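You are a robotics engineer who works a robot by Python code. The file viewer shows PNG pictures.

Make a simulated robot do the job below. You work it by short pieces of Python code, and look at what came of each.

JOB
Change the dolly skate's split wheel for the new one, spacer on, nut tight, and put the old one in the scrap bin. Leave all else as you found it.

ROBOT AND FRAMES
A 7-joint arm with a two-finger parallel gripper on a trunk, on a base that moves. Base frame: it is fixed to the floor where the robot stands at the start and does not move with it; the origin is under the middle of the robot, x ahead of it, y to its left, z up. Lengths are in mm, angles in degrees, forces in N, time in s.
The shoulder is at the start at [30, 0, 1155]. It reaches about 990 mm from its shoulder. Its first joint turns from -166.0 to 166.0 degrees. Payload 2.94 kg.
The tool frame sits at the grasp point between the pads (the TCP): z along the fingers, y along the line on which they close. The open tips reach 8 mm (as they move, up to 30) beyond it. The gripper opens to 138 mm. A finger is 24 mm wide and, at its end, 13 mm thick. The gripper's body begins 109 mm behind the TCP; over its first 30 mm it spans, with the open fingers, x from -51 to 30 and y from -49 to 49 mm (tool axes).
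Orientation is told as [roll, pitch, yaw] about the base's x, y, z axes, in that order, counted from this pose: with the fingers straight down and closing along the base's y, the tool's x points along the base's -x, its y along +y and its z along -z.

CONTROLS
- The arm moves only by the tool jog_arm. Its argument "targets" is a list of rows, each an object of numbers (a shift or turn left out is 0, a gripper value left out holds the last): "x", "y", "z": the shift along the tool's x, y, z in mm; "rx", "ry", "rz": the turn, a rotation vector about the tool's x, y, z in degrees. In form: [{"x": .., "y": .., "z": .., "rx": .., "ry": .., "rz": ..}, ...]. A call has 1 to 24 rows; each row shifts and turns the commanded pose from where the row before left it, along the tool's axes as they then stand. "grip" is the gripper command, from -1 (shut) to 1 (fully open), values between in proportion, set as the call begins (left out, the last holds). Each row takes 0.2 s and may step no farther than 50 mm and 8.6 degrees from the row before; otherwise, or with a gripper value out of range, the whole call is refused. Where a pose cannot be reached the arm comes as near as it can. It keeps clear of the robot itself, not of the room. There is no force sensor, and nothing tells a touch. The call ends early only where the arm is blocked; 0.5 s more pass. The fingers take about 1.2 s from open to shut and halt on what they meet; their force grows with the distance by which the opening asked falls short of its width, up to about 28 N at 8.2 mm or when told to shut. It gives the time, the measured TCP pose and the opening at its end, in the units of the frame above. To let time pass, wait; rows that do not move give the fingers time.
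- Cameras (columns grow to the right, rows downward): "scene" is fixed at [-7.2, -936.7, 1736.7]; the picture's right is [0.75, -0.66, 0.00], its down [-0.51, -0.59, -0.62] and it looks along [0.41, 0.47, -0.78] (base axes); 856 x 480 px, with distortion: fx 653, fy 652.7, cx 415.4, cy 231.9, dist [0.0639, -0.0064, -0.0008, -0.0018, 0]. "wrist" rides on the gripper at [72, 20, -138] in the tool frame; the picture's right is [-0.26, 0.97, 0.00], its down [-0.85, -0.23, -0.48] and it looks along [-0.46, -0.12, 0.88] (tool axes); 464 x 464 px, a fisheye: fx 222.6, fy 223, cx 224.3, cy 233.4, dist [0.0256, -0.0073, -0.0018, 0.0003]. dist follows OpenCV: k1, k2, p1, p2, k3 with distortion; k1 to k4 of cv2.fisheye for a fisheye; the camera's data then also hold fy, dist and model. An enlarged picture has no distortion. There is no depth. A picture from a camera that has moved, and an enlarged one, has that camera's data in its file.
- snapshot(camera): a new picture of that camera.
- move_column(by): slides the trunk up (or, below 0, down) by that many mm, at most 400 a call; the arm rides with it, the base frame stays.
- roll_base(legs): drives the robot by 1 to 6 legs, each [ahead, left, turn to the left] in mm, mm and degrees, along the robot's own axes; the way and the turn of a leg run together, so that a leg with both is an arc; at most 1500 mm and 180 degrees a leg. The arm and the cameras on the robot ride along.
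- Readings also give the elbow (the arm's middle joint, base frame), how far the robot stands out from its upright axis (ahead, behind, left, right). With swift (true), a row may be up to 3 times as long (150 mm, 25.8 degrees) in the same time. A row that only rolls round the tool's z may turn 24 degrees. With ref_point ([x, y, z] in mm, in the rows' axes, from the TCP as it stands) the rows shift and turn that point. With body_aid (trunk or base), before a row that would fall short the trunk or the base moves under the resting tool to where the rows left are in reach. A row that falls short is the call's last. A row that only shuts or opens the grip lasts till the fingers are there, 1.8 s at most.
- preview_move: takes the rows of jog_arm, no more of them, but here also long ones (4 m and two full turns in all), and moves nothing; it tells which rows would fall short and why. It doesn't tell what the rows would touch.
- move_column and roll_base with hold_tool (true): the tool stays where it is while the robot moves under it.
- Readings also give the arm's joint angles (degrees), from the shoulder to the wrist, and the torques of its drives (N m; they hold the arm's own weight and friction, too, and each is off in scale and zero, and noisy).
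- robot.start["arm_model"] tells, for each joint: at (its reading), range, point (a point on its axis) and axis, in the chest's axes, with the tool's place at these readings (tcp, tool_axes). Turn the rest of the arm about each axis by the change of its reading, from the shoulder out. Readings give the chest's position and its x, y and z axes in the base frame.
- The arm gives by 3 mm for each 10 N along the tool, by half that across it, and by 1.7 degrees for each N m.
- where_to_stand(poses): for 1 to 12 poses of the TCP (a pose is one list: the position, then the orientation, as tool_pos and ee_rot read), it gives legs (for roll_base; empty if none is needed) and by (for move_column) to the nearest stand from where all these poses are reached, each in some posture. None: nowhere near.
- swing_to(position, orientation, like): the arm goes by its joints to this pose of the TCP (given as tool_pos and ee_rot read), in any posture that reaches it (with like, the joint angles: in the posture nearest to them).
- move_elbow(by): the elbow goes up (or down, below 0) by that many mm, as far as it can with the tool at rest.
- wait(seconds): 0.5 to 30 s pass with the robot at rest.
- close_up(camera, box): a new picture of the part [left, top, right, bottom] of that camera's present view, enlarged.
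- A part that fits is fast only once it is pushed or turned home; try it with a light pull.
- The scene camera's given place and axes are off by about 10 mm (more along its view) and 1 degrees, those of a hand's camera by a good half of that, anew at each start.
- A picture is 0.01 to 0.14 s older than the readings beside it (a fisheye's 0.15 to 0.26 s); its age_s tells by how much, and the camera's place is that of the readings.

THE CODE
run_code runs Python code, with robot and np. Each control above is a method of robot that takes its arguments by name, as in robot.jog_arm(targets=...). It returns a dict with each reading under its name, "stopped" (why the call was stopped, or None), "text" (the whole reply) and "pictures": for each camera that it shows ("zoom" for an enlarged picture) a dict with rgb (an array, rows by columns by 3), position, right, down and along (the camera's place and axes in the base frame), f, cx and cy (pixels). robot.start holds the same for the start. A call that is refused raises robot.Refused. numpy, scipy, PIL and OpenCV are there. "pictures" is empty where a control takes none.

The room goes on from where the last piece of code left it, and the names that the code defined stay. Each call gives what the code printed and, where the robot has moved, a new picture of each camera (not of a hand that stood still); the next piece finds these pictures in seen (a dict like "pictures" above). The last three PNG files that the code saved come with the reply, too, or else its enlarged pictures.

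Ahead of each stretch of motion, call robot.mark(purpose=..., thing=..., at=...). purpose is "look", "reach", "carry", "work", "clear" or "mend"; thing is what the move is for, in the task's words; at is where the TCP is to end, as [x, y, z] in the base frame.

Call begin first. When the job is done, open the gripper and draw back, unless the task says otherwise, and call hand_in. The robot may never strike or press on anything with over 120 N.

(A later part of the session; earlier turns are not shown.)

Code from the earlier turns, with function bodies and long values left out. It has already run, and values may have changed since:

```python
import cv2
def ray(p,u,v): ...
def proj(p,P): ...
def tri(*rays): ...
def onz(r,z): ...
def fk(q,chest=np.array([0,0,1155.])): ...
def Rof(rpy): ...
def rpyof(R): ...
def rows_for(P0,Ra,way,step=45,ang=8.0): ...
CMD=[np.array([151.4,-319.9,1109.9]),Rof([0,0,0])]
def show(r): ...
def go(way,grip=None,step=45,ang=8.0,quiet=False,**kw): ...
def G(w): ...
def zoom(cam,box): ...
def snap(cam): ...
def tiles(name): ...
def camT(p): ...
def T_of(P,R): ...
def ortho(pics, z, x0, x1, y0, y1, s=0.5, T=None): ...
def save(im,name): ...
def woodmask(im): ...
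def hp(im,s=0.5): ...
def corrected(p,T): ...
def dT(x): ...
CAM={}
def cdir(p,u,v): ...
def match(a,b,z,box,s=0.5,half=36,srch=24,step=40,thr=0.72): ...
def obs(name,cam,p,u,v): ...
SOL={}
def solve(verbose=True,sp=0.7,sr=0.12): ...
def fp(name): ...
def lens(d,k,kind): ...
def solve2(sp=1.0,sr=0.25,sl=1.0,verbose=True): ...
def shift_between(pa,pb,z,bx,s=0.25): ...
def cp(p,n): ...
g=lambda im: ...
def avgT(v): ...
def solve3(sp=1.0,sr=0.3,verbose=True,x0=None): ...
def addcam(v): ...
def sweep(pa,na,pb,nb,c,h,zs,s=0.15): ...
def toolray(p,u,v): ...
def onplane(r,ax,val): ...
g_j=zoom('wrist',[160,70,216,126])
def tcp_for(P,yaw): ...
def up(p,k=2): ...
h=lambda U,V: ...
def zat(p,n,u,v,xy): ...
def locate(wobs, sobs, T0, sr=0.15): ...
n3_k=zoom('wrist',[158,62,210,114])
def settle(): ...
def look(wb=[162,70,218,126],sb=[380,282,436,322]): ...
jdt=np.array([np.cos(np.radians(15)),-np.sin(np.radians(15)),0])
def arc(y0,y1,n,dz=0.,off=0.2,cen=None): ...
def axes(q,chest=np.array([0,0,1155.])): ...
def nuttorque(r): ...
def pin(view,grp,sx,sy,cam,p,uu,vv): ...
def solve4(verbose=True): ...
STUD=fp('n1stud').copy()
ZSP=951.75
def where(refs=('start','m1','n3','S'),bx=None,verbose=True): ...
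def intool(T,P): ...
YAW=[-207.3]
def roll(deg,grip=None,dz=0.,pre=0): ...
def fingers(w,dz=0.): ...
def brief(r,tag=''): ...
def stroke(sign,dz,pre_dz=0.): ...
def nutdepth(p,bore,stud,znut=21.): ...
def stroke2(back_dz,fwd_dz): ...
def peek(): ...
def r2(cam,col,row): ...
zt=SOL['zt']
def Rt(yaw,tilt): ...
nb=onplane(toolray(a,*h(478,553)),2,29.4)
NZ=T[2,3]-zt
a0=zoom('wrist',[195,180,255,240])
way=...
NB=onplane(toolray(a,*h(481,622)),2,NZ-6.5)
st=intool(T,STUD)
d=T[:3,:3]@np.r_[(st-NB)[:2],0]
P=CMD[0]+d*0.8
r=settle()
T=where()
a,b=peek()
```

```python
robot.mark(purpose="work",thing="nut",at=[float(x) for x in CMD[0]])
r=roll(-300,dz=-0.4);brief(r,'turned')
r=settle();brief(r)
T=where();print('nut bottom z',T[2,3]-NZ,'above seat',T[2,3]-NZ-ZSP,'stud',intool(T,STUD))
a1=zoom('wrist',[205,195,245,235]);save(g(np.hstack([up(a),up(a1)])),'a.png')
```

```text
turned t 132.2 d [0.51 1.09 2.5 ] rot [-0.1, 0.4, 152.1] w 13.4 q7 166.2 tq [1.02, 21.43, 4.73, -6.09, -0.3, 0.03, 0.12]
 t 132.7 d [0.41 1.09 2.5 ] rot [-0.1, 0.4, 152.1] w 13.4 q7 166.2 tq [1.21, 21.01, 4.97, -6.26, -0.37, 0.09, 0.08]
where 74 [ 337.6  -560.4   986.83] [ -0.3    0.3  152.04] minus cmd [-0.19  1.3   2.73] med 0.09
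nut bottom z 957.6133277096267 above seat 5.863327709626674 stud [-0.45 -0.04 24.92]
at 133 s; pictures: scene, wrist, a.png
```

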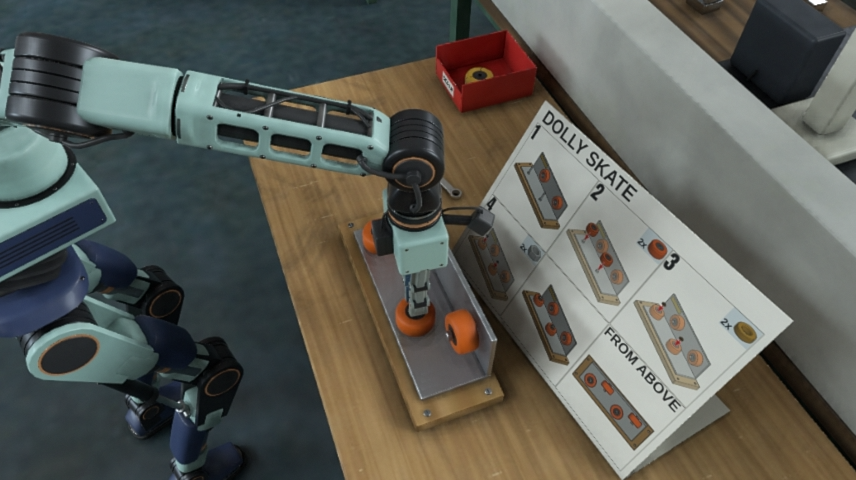

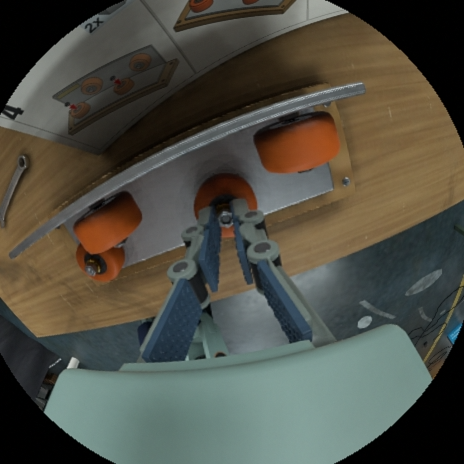

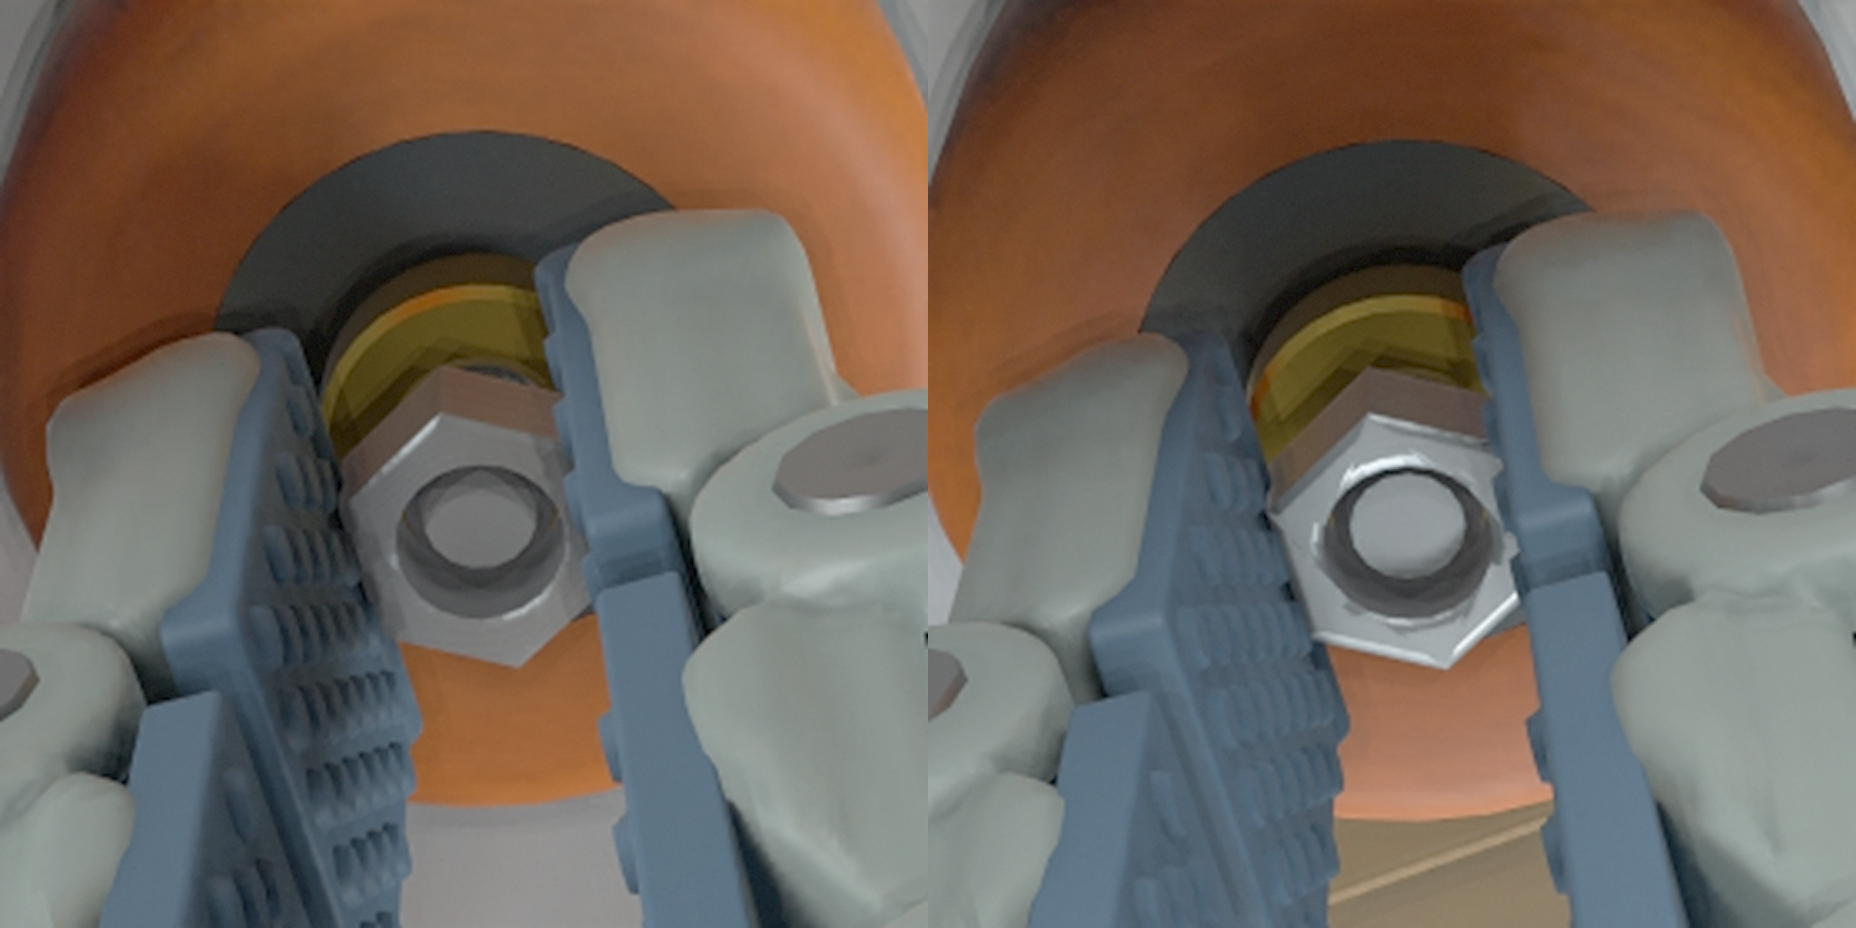

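```python
ims=[]
for k in range(4):
    r=stroke(-1,-1.04,pre_dz=1.7 if k==0 else 0.)
    if r is None or r['stopped']: break
    ims.append(zoom('wrist',[205,195,245,235]))
    if abs(r['joint torques'][6]-0.08)>0.15: print('torque');break
save(g(np.hstack([i['rgb'] for i in ims])),'a.png');print(CMD[0],YAW)
```

```text
turned t 140.1 d [0.71 1.29 2.04] rot [0.0, 0.2, 152.2] w 13.2 q7 166.8 tq [2.11, 23.38, 4.62, -6.78, -0.85, 0.36, 0.11]
turned t 147.3 d [0.01 0.79 1.28] rot [-0.2, -0.1, 152.8] w 12.9 q7 166.7 tq [1.68, 23.23, 5.43, -6.58, -0.74, 0.01, 0.07]
turned t 154.5 d [0.11 0.99 0.32] rot [0.0, 0.1, 152.7] w 13.0 q7 166.1 tq [2.29, 24.12, 6.13, -8.61, -0.56, -0.08, 0.12]
turned t 161.5 d [ 1.31 -0.01 -0.74] rot [-0.2, 0.3, 152.4] w 13.3 q7 166.6 tq [2.05, 23.16, 4.88, -6.71, -0.54, 0.62, 0.12]
[ 337.79 -561.69  981.64] [-207.3]
at 161 s; pictures: scene, wrist, a.png
```

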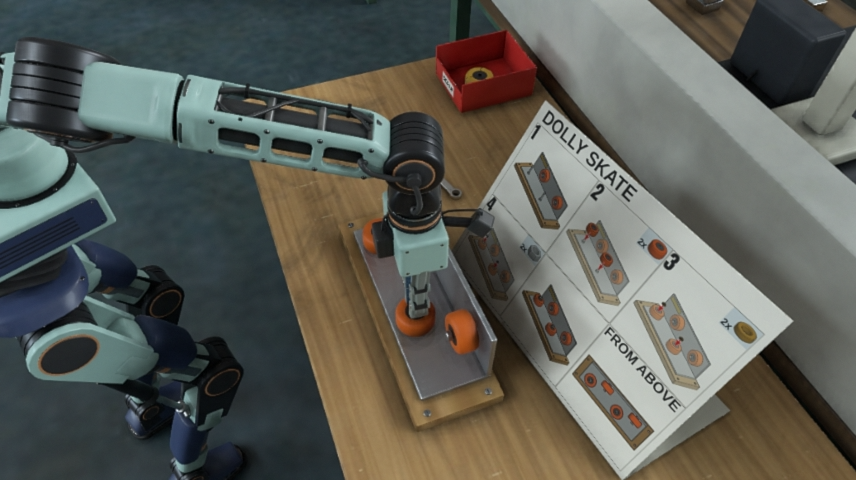

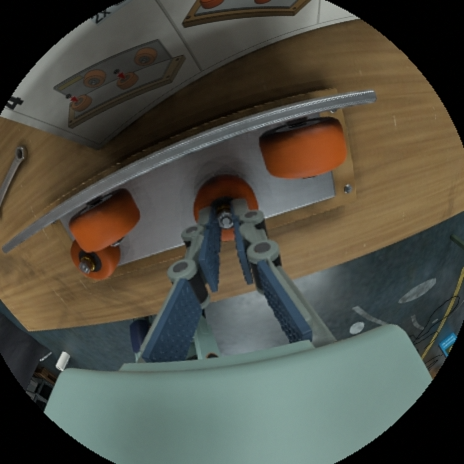

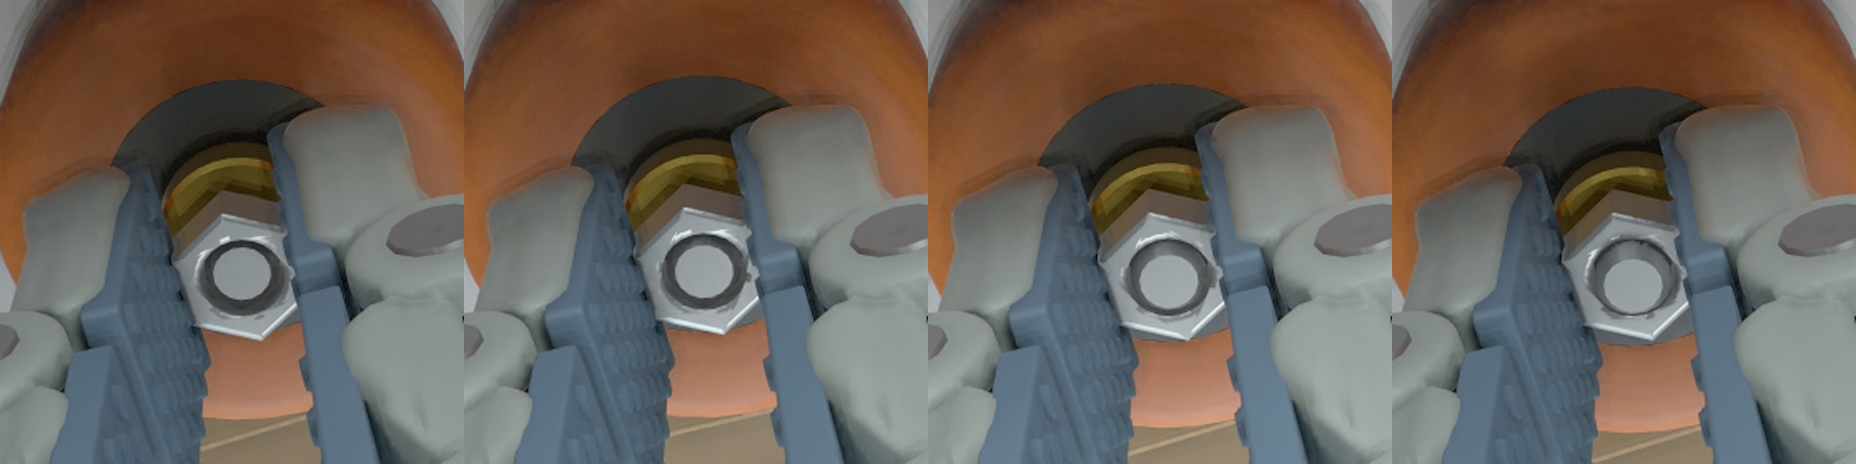

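```python
a=zoom('wrist',[200,190,250,240]);save(g(up(a,3)),'a.png')
def protr(p,corners,stud,znut=22.):
    A=np.mean([onplane(toolray(p,*c_),2,znut) for c_ in corners],0);o,d=toolray(p,*stud);t=((A[:2]-o[:2])@d[:2])/(d[:2]@d[:2]);return znut-(o+t*d)[2]
print('56 deg off tight',protr(a,[h(441,415),h(523,671)],h(479,570)),'356 off',protr(a,[h(1364-928,413),h(1446-928,669)],h(1405-928,561)))
```

```text
56 deg off tight 2.9019975055165332 356 off 2.090885659196033
at 161 s; pictures: a.png
```

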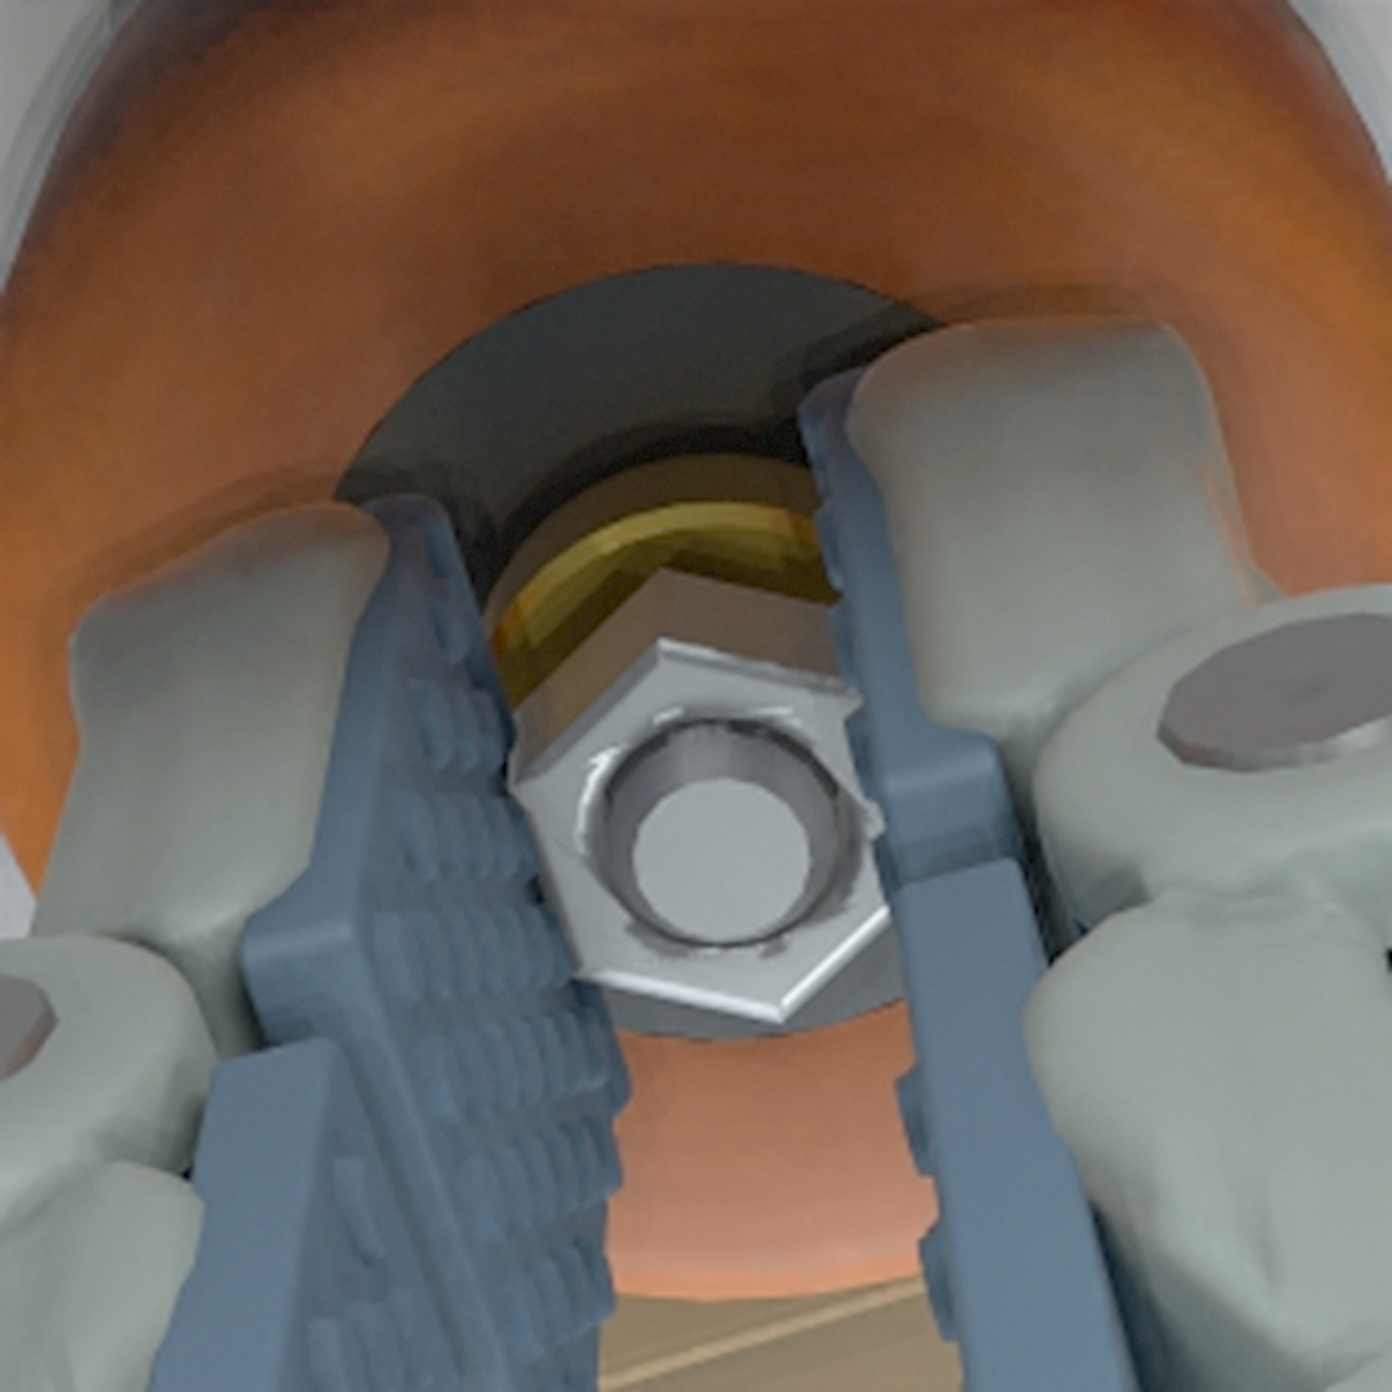

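```python
r=fingers(22,dz=0.4);r=roll(300);r=fingers(6);brief(r,'closed')
r=roll(-250,dz=-0.85);brief(r,'250')
def seated(r): return r['grip_width']>13.9 or r['joint torques'][6]>0.22
tot=250
while not seated(r) and tot<300:
    r=roll(-25 if tot<275 else -25);tot+=25;brief(r,str(tot))
a=zoom('wrist',[200,190,250,240]);save(g(up(a)),'a.png');print(YAW,CMD[0])
```

```text
closed t 166.0 d [-0.19  0.79  0.86] rot [-0.2, 0.0, 92.8] w 13.3 q7 -125.1 tq [0.95, 22.6, 8.59, -3.2, -0.11, 0.27, 0.13]
250 t 168.4 d [1.41 2.69 0.51] rot [0.0, 0.3, -157.1] w 13.3 q7 118.4 tq [2.14, 23.33, 5.45, -6.51, -0.87, 0.03, 0.13]
275 t 169.2 d [1.41 2.29 0.41] rot [0.0, 0.4, 177.8] w 13.3 q7 142.3 tq [2.49, 23.05, 4.63, -6.67, -0.92, 0.47, 0.13]
300 t 169.9 d [-0.49  1.99 -1.59] rot [0.0, 0.1, 153.0] w 14.8 q7 165.7 tq [2.4, 23.34, 4.96, -7.68, -0.71, -0.07, 0.19]
[-207.3] [ 337.79 -561.69  981.19]
at 170 s; pictures: scene, wrist, a.png
```

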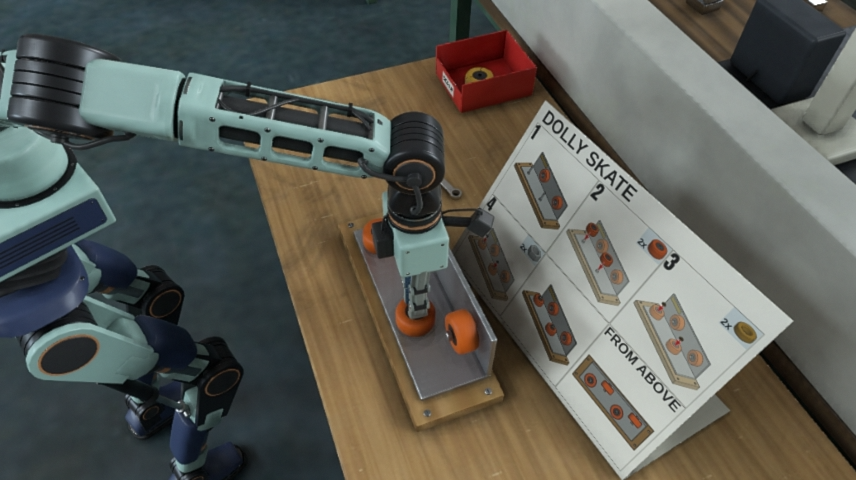

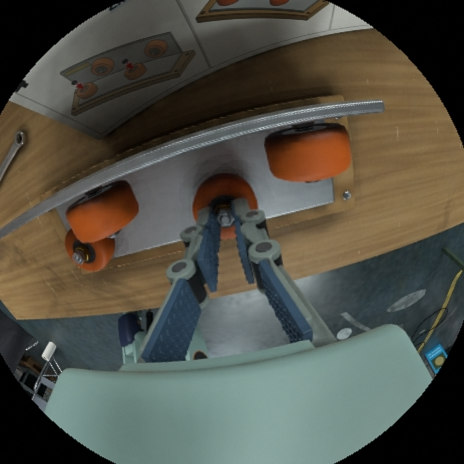

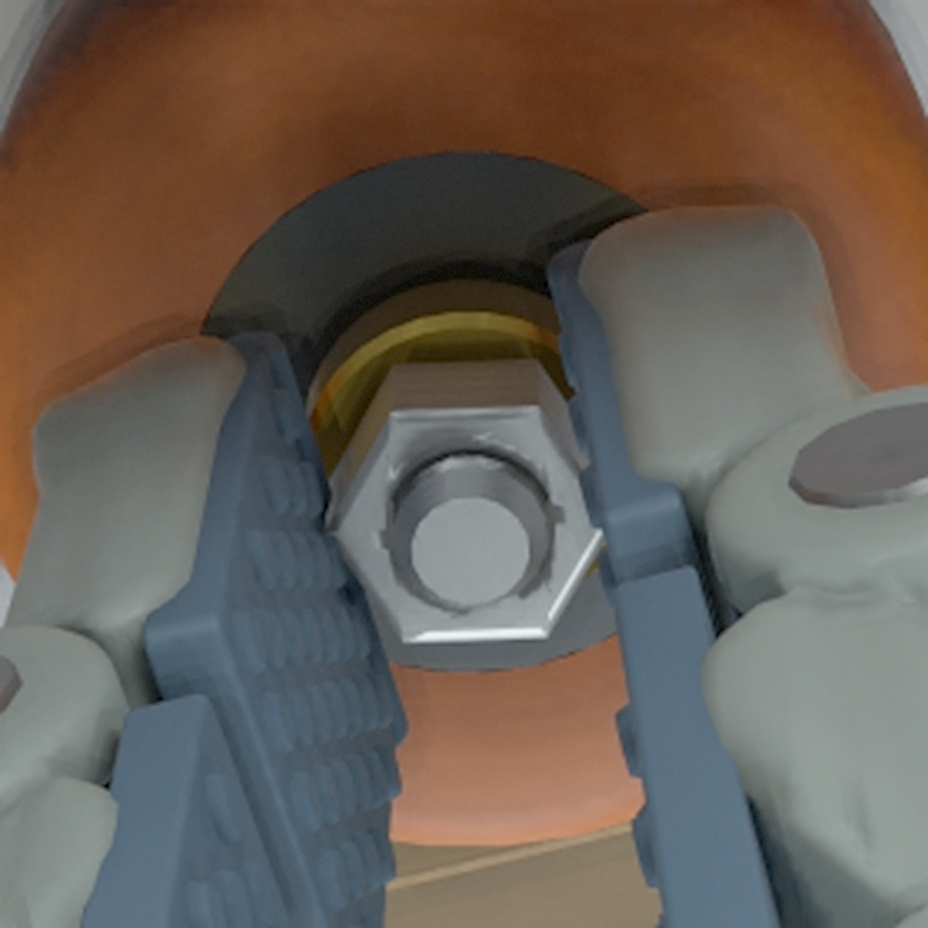

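```python
robot.mark(purpose="clear",thing="nut",at=[338,-561,1010])
r=fingers(22,dz=1.0)
robot.mark(purpose="reach",thing="spanner",at=[587,-343.5,908.5])
way=[([338,-561,1008],-205),([350,-545,1045],-192),([400,-485,1064],-170),([490,-392,1064],-138),([562,-350,1022],-113),([585,-344,960],-100),([587.1,-343.5,930],-97.2),([587.1,-343.5,916],-97.2)]
r=go(way,step=48,ang=8.4,quiet=True);YAW[0]=-97.2
r=settle();show(r)
T=where(refs=('p3','p2','p5','S'));print(T[2,3]-zt)
C=T@SOL['M']
zs_=[zoom('wrist',[150,60,250,160]),zoom('wrist',[170,150,280,260])]
O=ortho([corrected(p,C) for p in zs_],zt+5.8,565,625,-410,-225,s=0.15);save(O,'a.png')
nt=zoom('scene',[388,285,440,325])
O=ortho([cp(nt,'S')],958.3,STUD[0]-14,STUD[0]+14,STUD[1]-14,STUD[1]+14,s=0.035);save(g(np.hstack([O[:800],cv2.resize(nt['rgb'][:,200:680],(800,800),interpolation=cv2.INTER_CUBIC)])),'b.png')
```

```text
t 175.0 pos [587.6, -342.9, 916.0] rot [0.1, 0.2, -97.1] w 22.3 stopped None
  cmd [ 587.1 -343.5  916. ] [  0.    0.  -97.2]  d [0.5 0.6 0. ]
  q [-123.6, -72.2, -118.8, 57.7, -58.7, 76.9, 90.3] tq [0.4, 23.61, 7.72, -4.49, 0.03, 0.03, 0.1] chest [0.0, 0.3, 1155.2]
where 617 [ 586.31 -343.38  916.27] [  0.05   0.2  -97.26] minus cmd [-0.79  0.12  0.27] med 0.09
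36.05398685313287
at 175 s; pictures: scene, wrist, a.png, b.png
```

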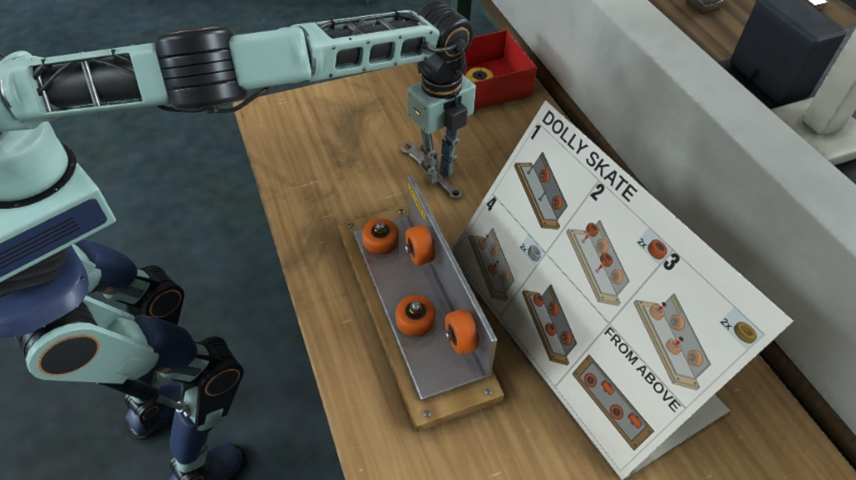

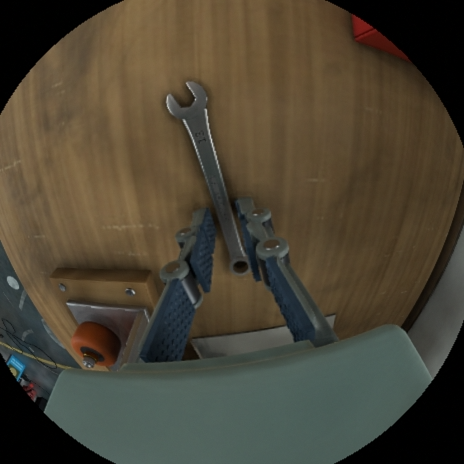

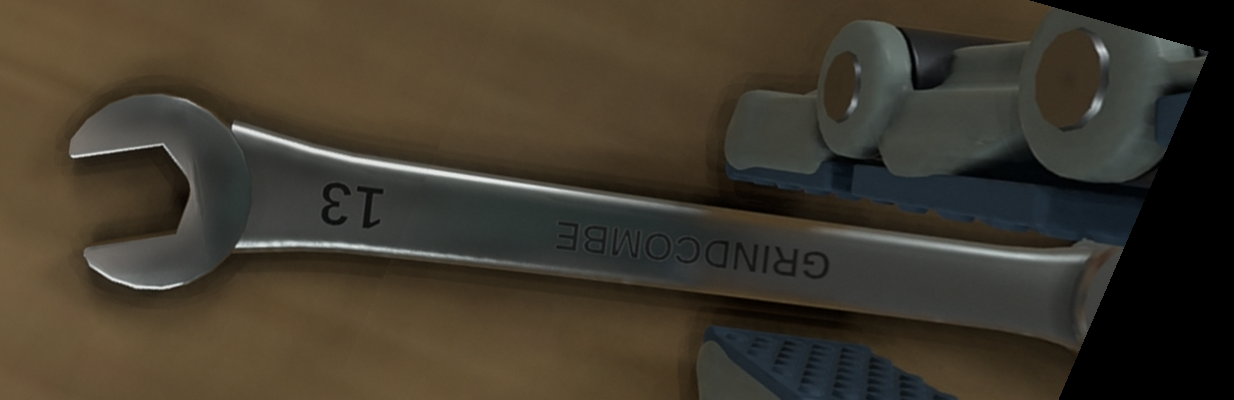

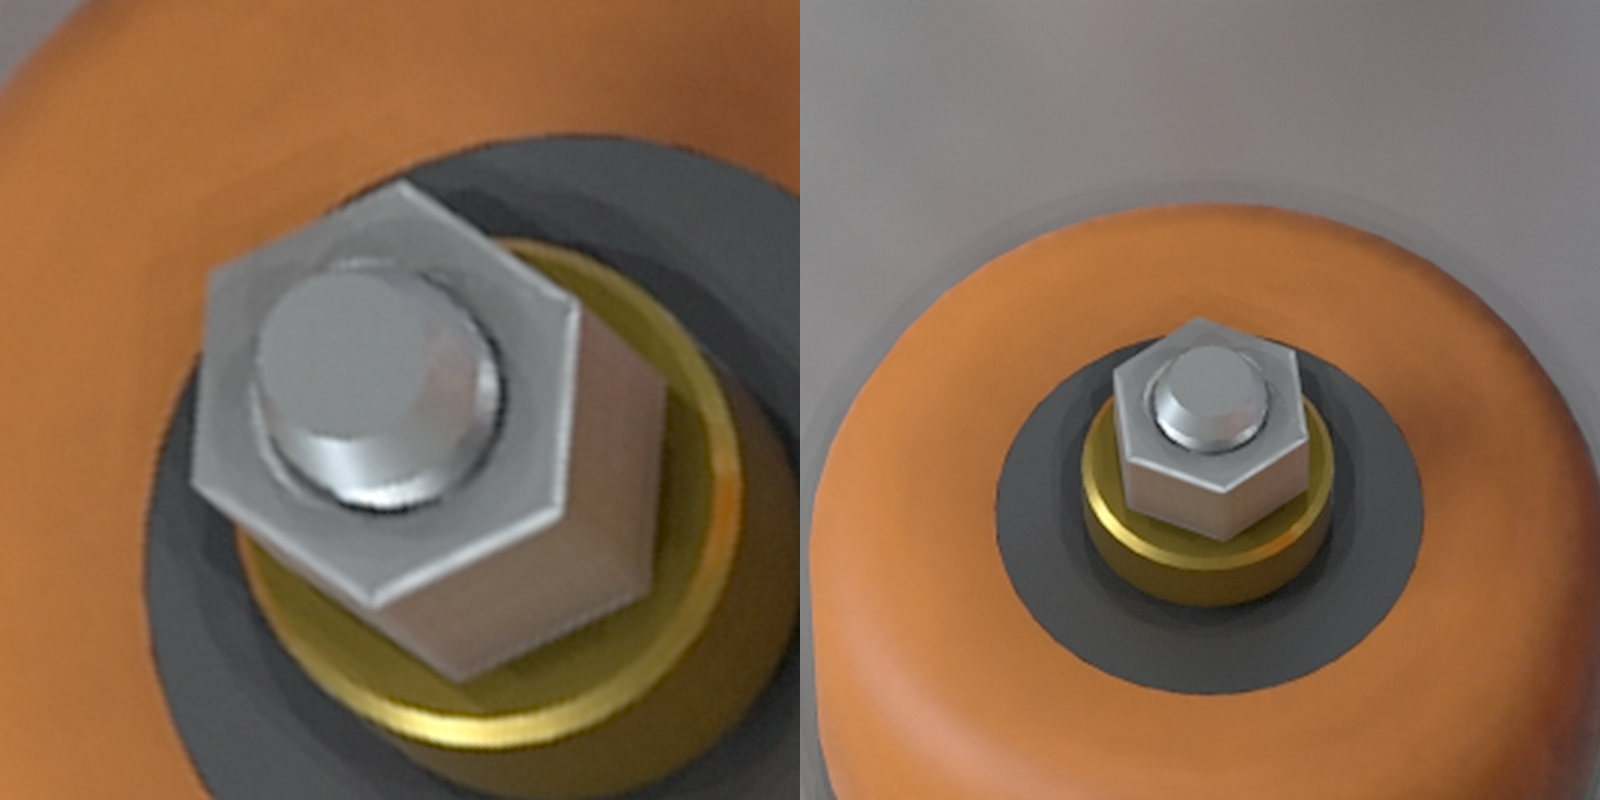

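```python
P=CMD[0]+[-0.2,0,-7.4]
r=go([(P+[0,0,2.5],-97.2),(P+[0,0,0.8],-97.2)],quiet=True)
r=go([(P,-97.2)]*4,grip=-1,quiet=True);brief(r,'closed')
T=where(refs=('p3','p5'));print(T[2,3]-zt);SP2=(CMD[0].copy(),T.copy())
gj=zoom('wrist',[160,70,216,126])
ZJ=T[2,3]-zt-5.3
save(g(np.hstack([up(gj),up(g_j)])),'a.png')
```

```text
closed t 177.1 d [-0.9  0.   1.1] rot [0.1, 0.2, -97.2] w 13.2 q7 90.4 tq [0.23, 23.55, 7.72, -4.61, -0.01, 0.0, 0.08]
where 376 [ 585.48 -343.3   909.65] [  0.03   0.22 -97.26] minus cmd [-1.42  0.2   1.05] med 0.1
29.43937038662375
at 177 s; pictures: scene, wrist, a.png
```

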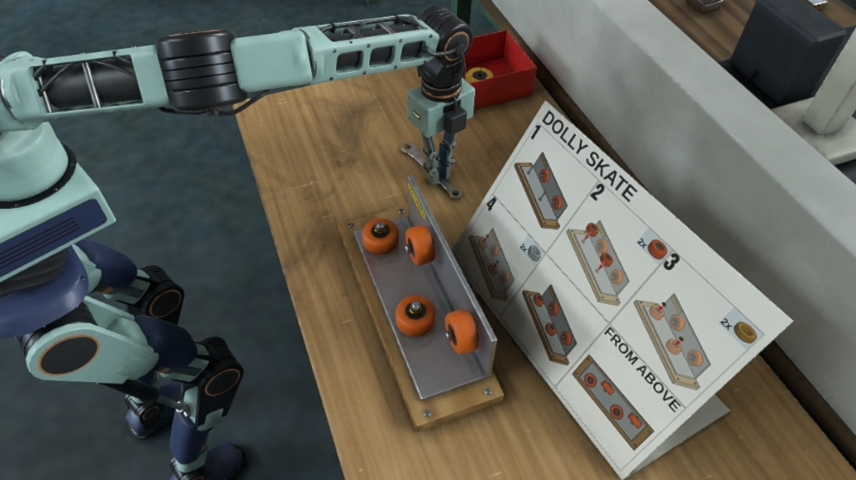

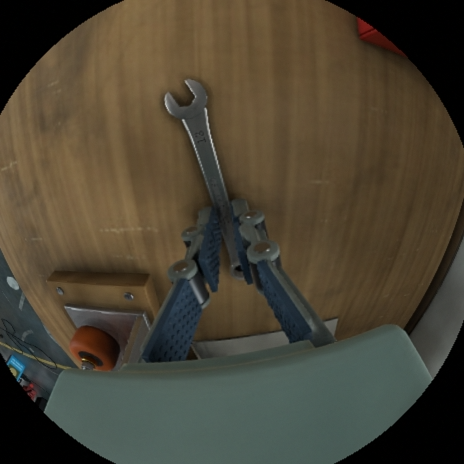

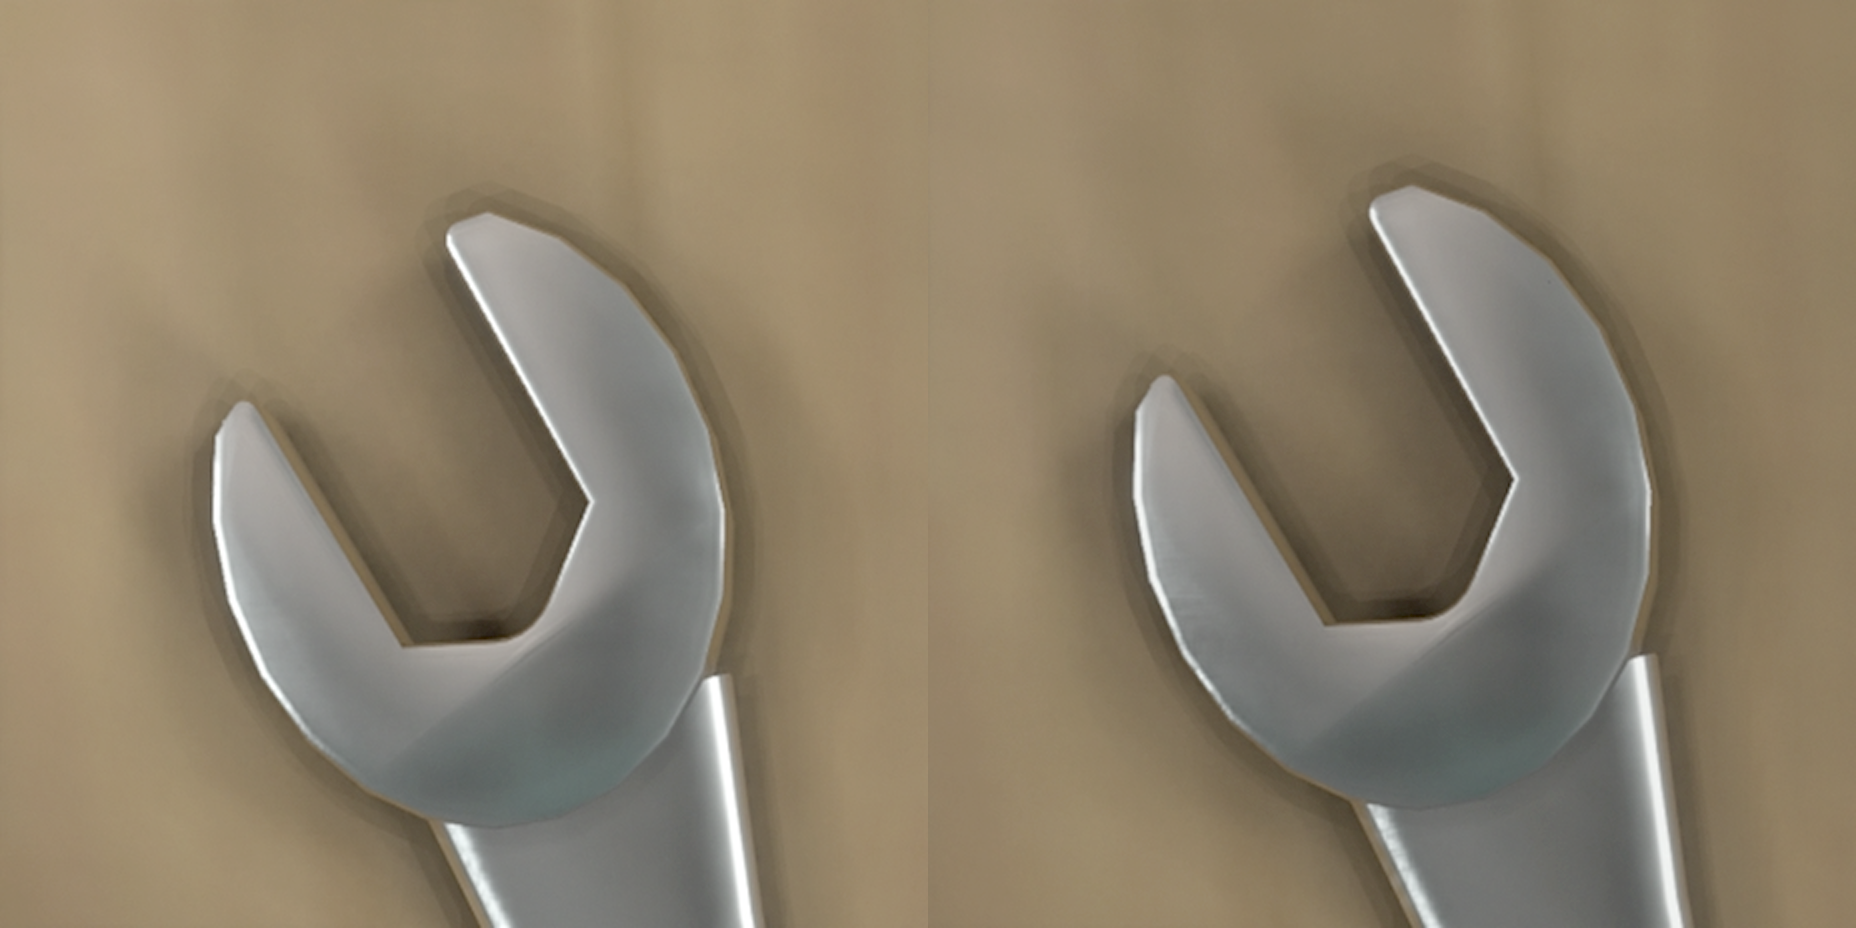

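```python
def jawseat(p,A,B,z):
    A=onplane(toolray(p,*h(*A)),2,z);B=onplane(toolray(p,*h(*B)),2,z);dd=A-B
    return (A+B)/2+3.9*jdt,np.linalg.norm(dd),np.degrees(np.arctan2(dd[0],dd[1]))
print(jawseat(n3_k,(640,641),(451,790),24.45),intool(CAM['n3']['Tt'],fp('n3jA')),intool(CAM['n3']['Tt'],fp('n3jB')))
SEAT,wj,aj=jawseat(gj,(592,502),(403,647),24.9);print(SEAT,wj,aj)
NUT=np.array([STUD[0],STUD[1],958.25]);jdir=55.8;yw=jdir-180-15.0
u=np.array([np.cos(np.radians(jdir)),np.sin(np.radians(jdir)),0]);nrm=np.array([-u[1],u[0],0])
pre=tcp_for(NUT-18*u+[0,0,4],yw);print(pre,yw)
way=[([587,-343.5,945],-97.2),([565,-342,1020],-99),([495,-355,1068],-105),([370,-470,1068],-120),([280,-590,1050],-134),(pre+[0,0,30],yw),(pre+[0,0,8],yw),(pre,yw)]
print(robot.preview_move(targets=rows_for(CMD[0],CMD[1],[(p,Rof([0,0,y])) for p,y in way],step=48,ang=8.4))['text'])
robot.mark(purpose="carry",thing="spanner",at=[float(x) for x in tcp_for(NUT,yw)])
r=go(way,step=48,ang=8.4,quiet=True);YAW[0]=yw
r=settle();show(r)
T=where(refs=('start','m1','n3','S'),bx=(130,520,-860,-400));print('nut',intool(T,NUT))
a=zoom('wrist',[156,60,212,116]);save(g(up(a)),'a.png')
```

```text
(array([98.65, -2.31, 24.45]), np.float64(13.611875748410073), np.float64(15.860414753773405)) [96.56  5.18 23.41] [92.91 -7.94 24.01]
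[97.46 -2.1  24.9 ] 13.60621182550939 15.336720269848152
[ 254.87 -640.26  987.15] -139.2
every row is in reach
t 181.5 pos [254.8, -638.6, 988.0] rot [-0.3, -0.2, -139.3] w 13.2 stopped None
  cmd [ 254.87 -640.26  987.15] [   0.     0.  -139.2]  d [-0.07  1.66  0.85]
  q [-91.4, -69.3, -121.9, 42.9, -53.0, 85.7, 86.0] tq [0.21, 24.91, 6.25, -5.67, 0.02, 0.06, 0.1] chest [0.0, 0.2, 1155.2]
where 36 [ 254.76 -638.54  987.05] [  -0.21   -0.14 -139.22] minus cmd [-0.12  1.72 -0.1 ] med 0.07
nut [113.88  -5.31  28.54]
at 181 s; pictures: scene, wrist, a.png
```

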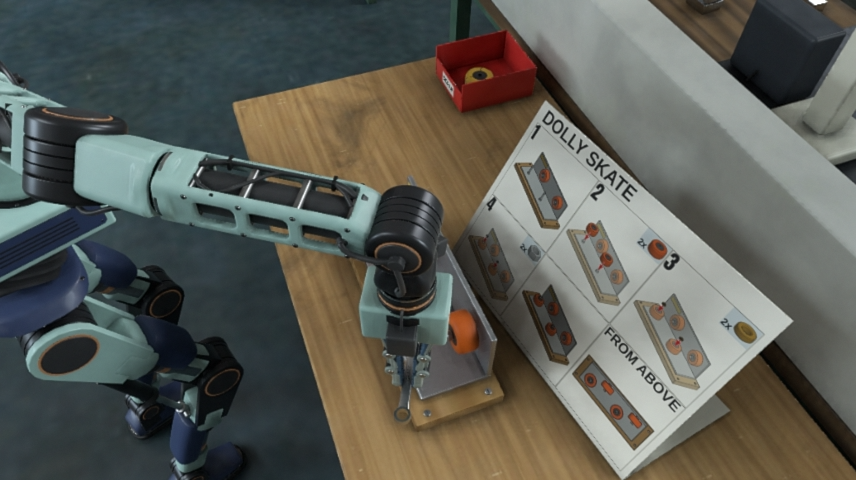

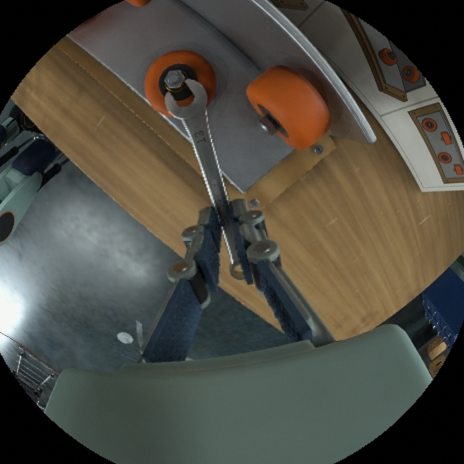

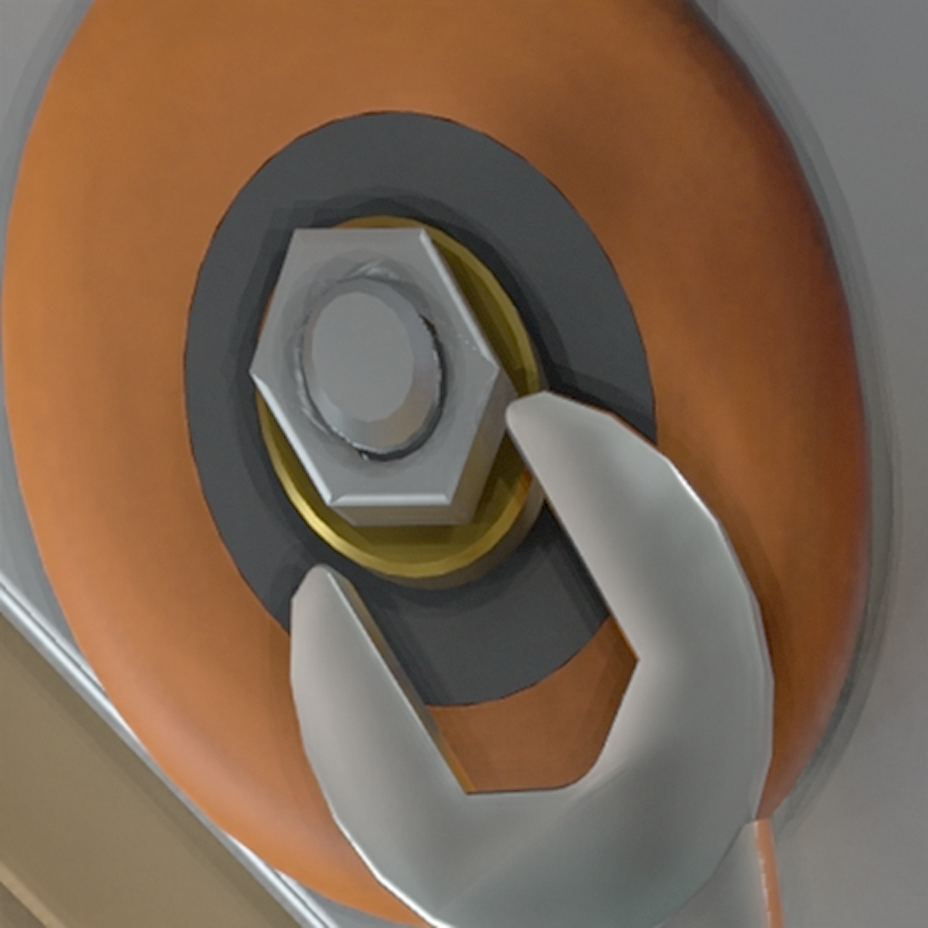

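```python
zn=intool(T,NUT)[2]
cs=np.array([onplane(toolray(a,*h(*uv)),2,zn) for uv in ((295,228),(424,229),(503,368),(451,501),(327,503),(250,372))])
nc=cs.mean(0);print(nc,[ (round(np.linalg.norm(cs[i]-cs[i+3]),2),round((-np.degrees(np.arctan2(*(cs[i]-cs[i+3])[1::-1])))%60,1)) for i in range(3)])
SEAT,wj,aj=jawseat(a,(637,659),(467,794),24.2);print(SEAT,wj,aj)
dt=nc-SEAT;along=dt@jdt;lt=dt-along*jdt;print(along,lt)
dw=T[:3,:3]@np.r_[lt[:2],0];dw[2]=0
dz=-(zn-24.2)+0.4
P=CMD[0]+dw+[0,0,dz];ud=CMD[1]@jdt;print(dw,dz)
r=go([(P,yw)]+[(P+s*ud,yw) for s in (4,8,12,along)],quiet=True)
r=settle();brief(r)
T=where(refs=('start','m1','n3','S'),bx=(130,520,-860,-400));print('nut',intool(T,NUT),'seat',SEAT)
a=zoom('wrist',[162,70,218,126]);save(g(up(a)),'a.png')
```

```text
[114.06  -5.42  28.54] [(np.float64(15.03), np.float64(15.1)), (np.float64(14.97), np.float64(14.0)), (np.float64(15.28), np.float64(14.9))]
[97.44 -2.22 24.2 ] 13.305973298064735 16.15882991536337
16.887456758599658 [0.31 1.17 4.34]
[ 1.   -0.68  0.  ] -3.942726941288607
 t 183.2 d [-1.57  0.27  1.39] rot [-0.3, -0.3, -139.2] w 13.2 q7 89.1 tq [-1.26, 24.12, 7.6, -5.05, 0.71, -0.03, 0.1]
where 35 [ 264.36 -626.51  983.73] [  -0.18   -0.14 -139.23] minus cmd [-1.    0.47  0.52] med 0.07
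nut [98.74 -2.53 25.25] seat [97.44 -2.22 24.2 ]
at 183 s; pictures: scene, wrist, a.png
```

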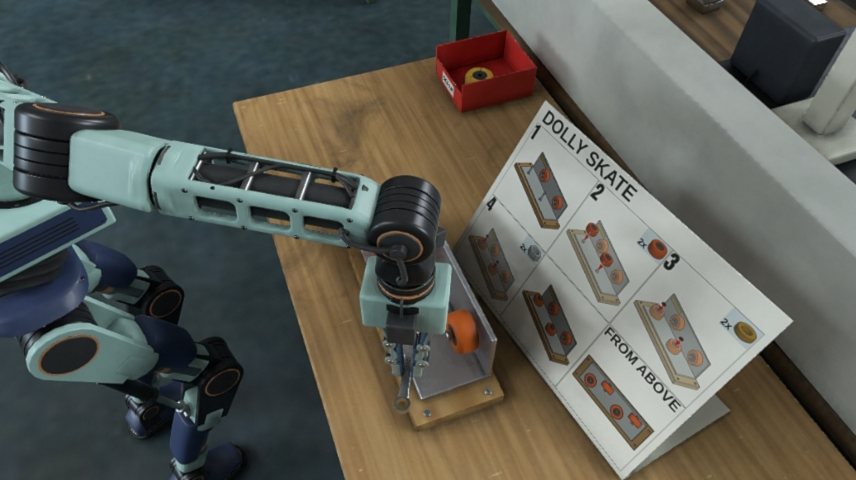

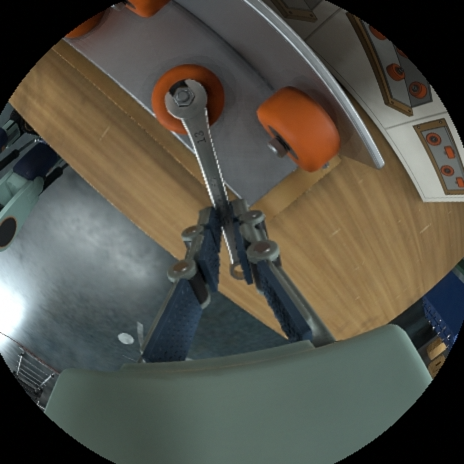

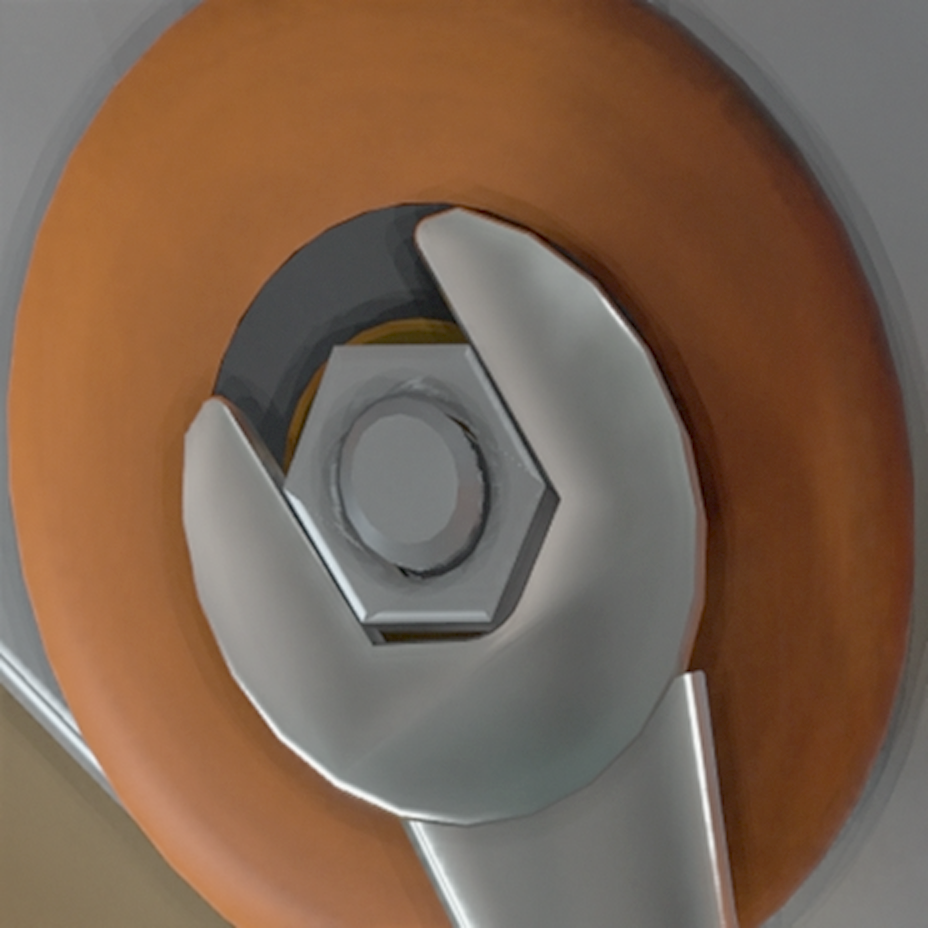

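```python
CEN=CMD[0]+CMD[1]@np.array([98.4,-2.45,24.2])+[0,0,-0.9]
def nutangle():
    r=settle();T=where(refs=('start','m1','n3','S'),bx=(130,520,-860,-380),verbose=False)
    p=zoom('wrist',[162,70,218,126]);return r,T,p
y=yw;rec=[]
robot.mark(purpose="work",thing="nut",at=[float(x) for x in arc(y,y-35,1,off=0.7)[-1][0]])
for stp,n in ((14,5),(8,3),(8,3)):
    r=go(arc(y,y-stp,n,off=0.7),quiet=True);y-=stp
    F,tq=nuttorque(r);print(round(y-yw,1),'F',F,'T',tq,'d',np.array(r['tool_pos'])-CMD[0],r['ee_rot'],r['grip_width'],r['joint torques'],r['stopped'])
    rec.append(zoom('wrist',[162,70,218,126]))
    if abs(tq)>1.7 or r['stopped'] or r['grip_width']>15.5: break
YAW[0]=y
save(g(np.hstack([p['rgb'] for p in rec])),'a.png')
```

```text
-14.0 F [-0.27  5.74 -0.32] T -0.82 d [-1.26 -1.4   0.89] [0.5, 0.1, -152.7] 13.2 [0.08, 22.02, 7.5, -3.7, 1.11, 1.33, 0.4] None
-22.0 F [-0.61  9.46 -0.43] T -1.31 d [ 0.05 -2.19  0.79] [0.6, 0.1, -160.6] 13.8 [-0.99, 21.09, 7.44, -2.83, 1.85, 2.17, 0.51] None
-30.0 F [-1.41  9.76 -0.56] T -1.52 d [-1.63 -3.54  0.79] [0.5, 0.0, -168.4] 13.8 [-0.08, 20.37, 7.47, -2.61, 1.82, 2.37, 0.64] None
at 187 s; pictures: scene, wrist, a.png
```

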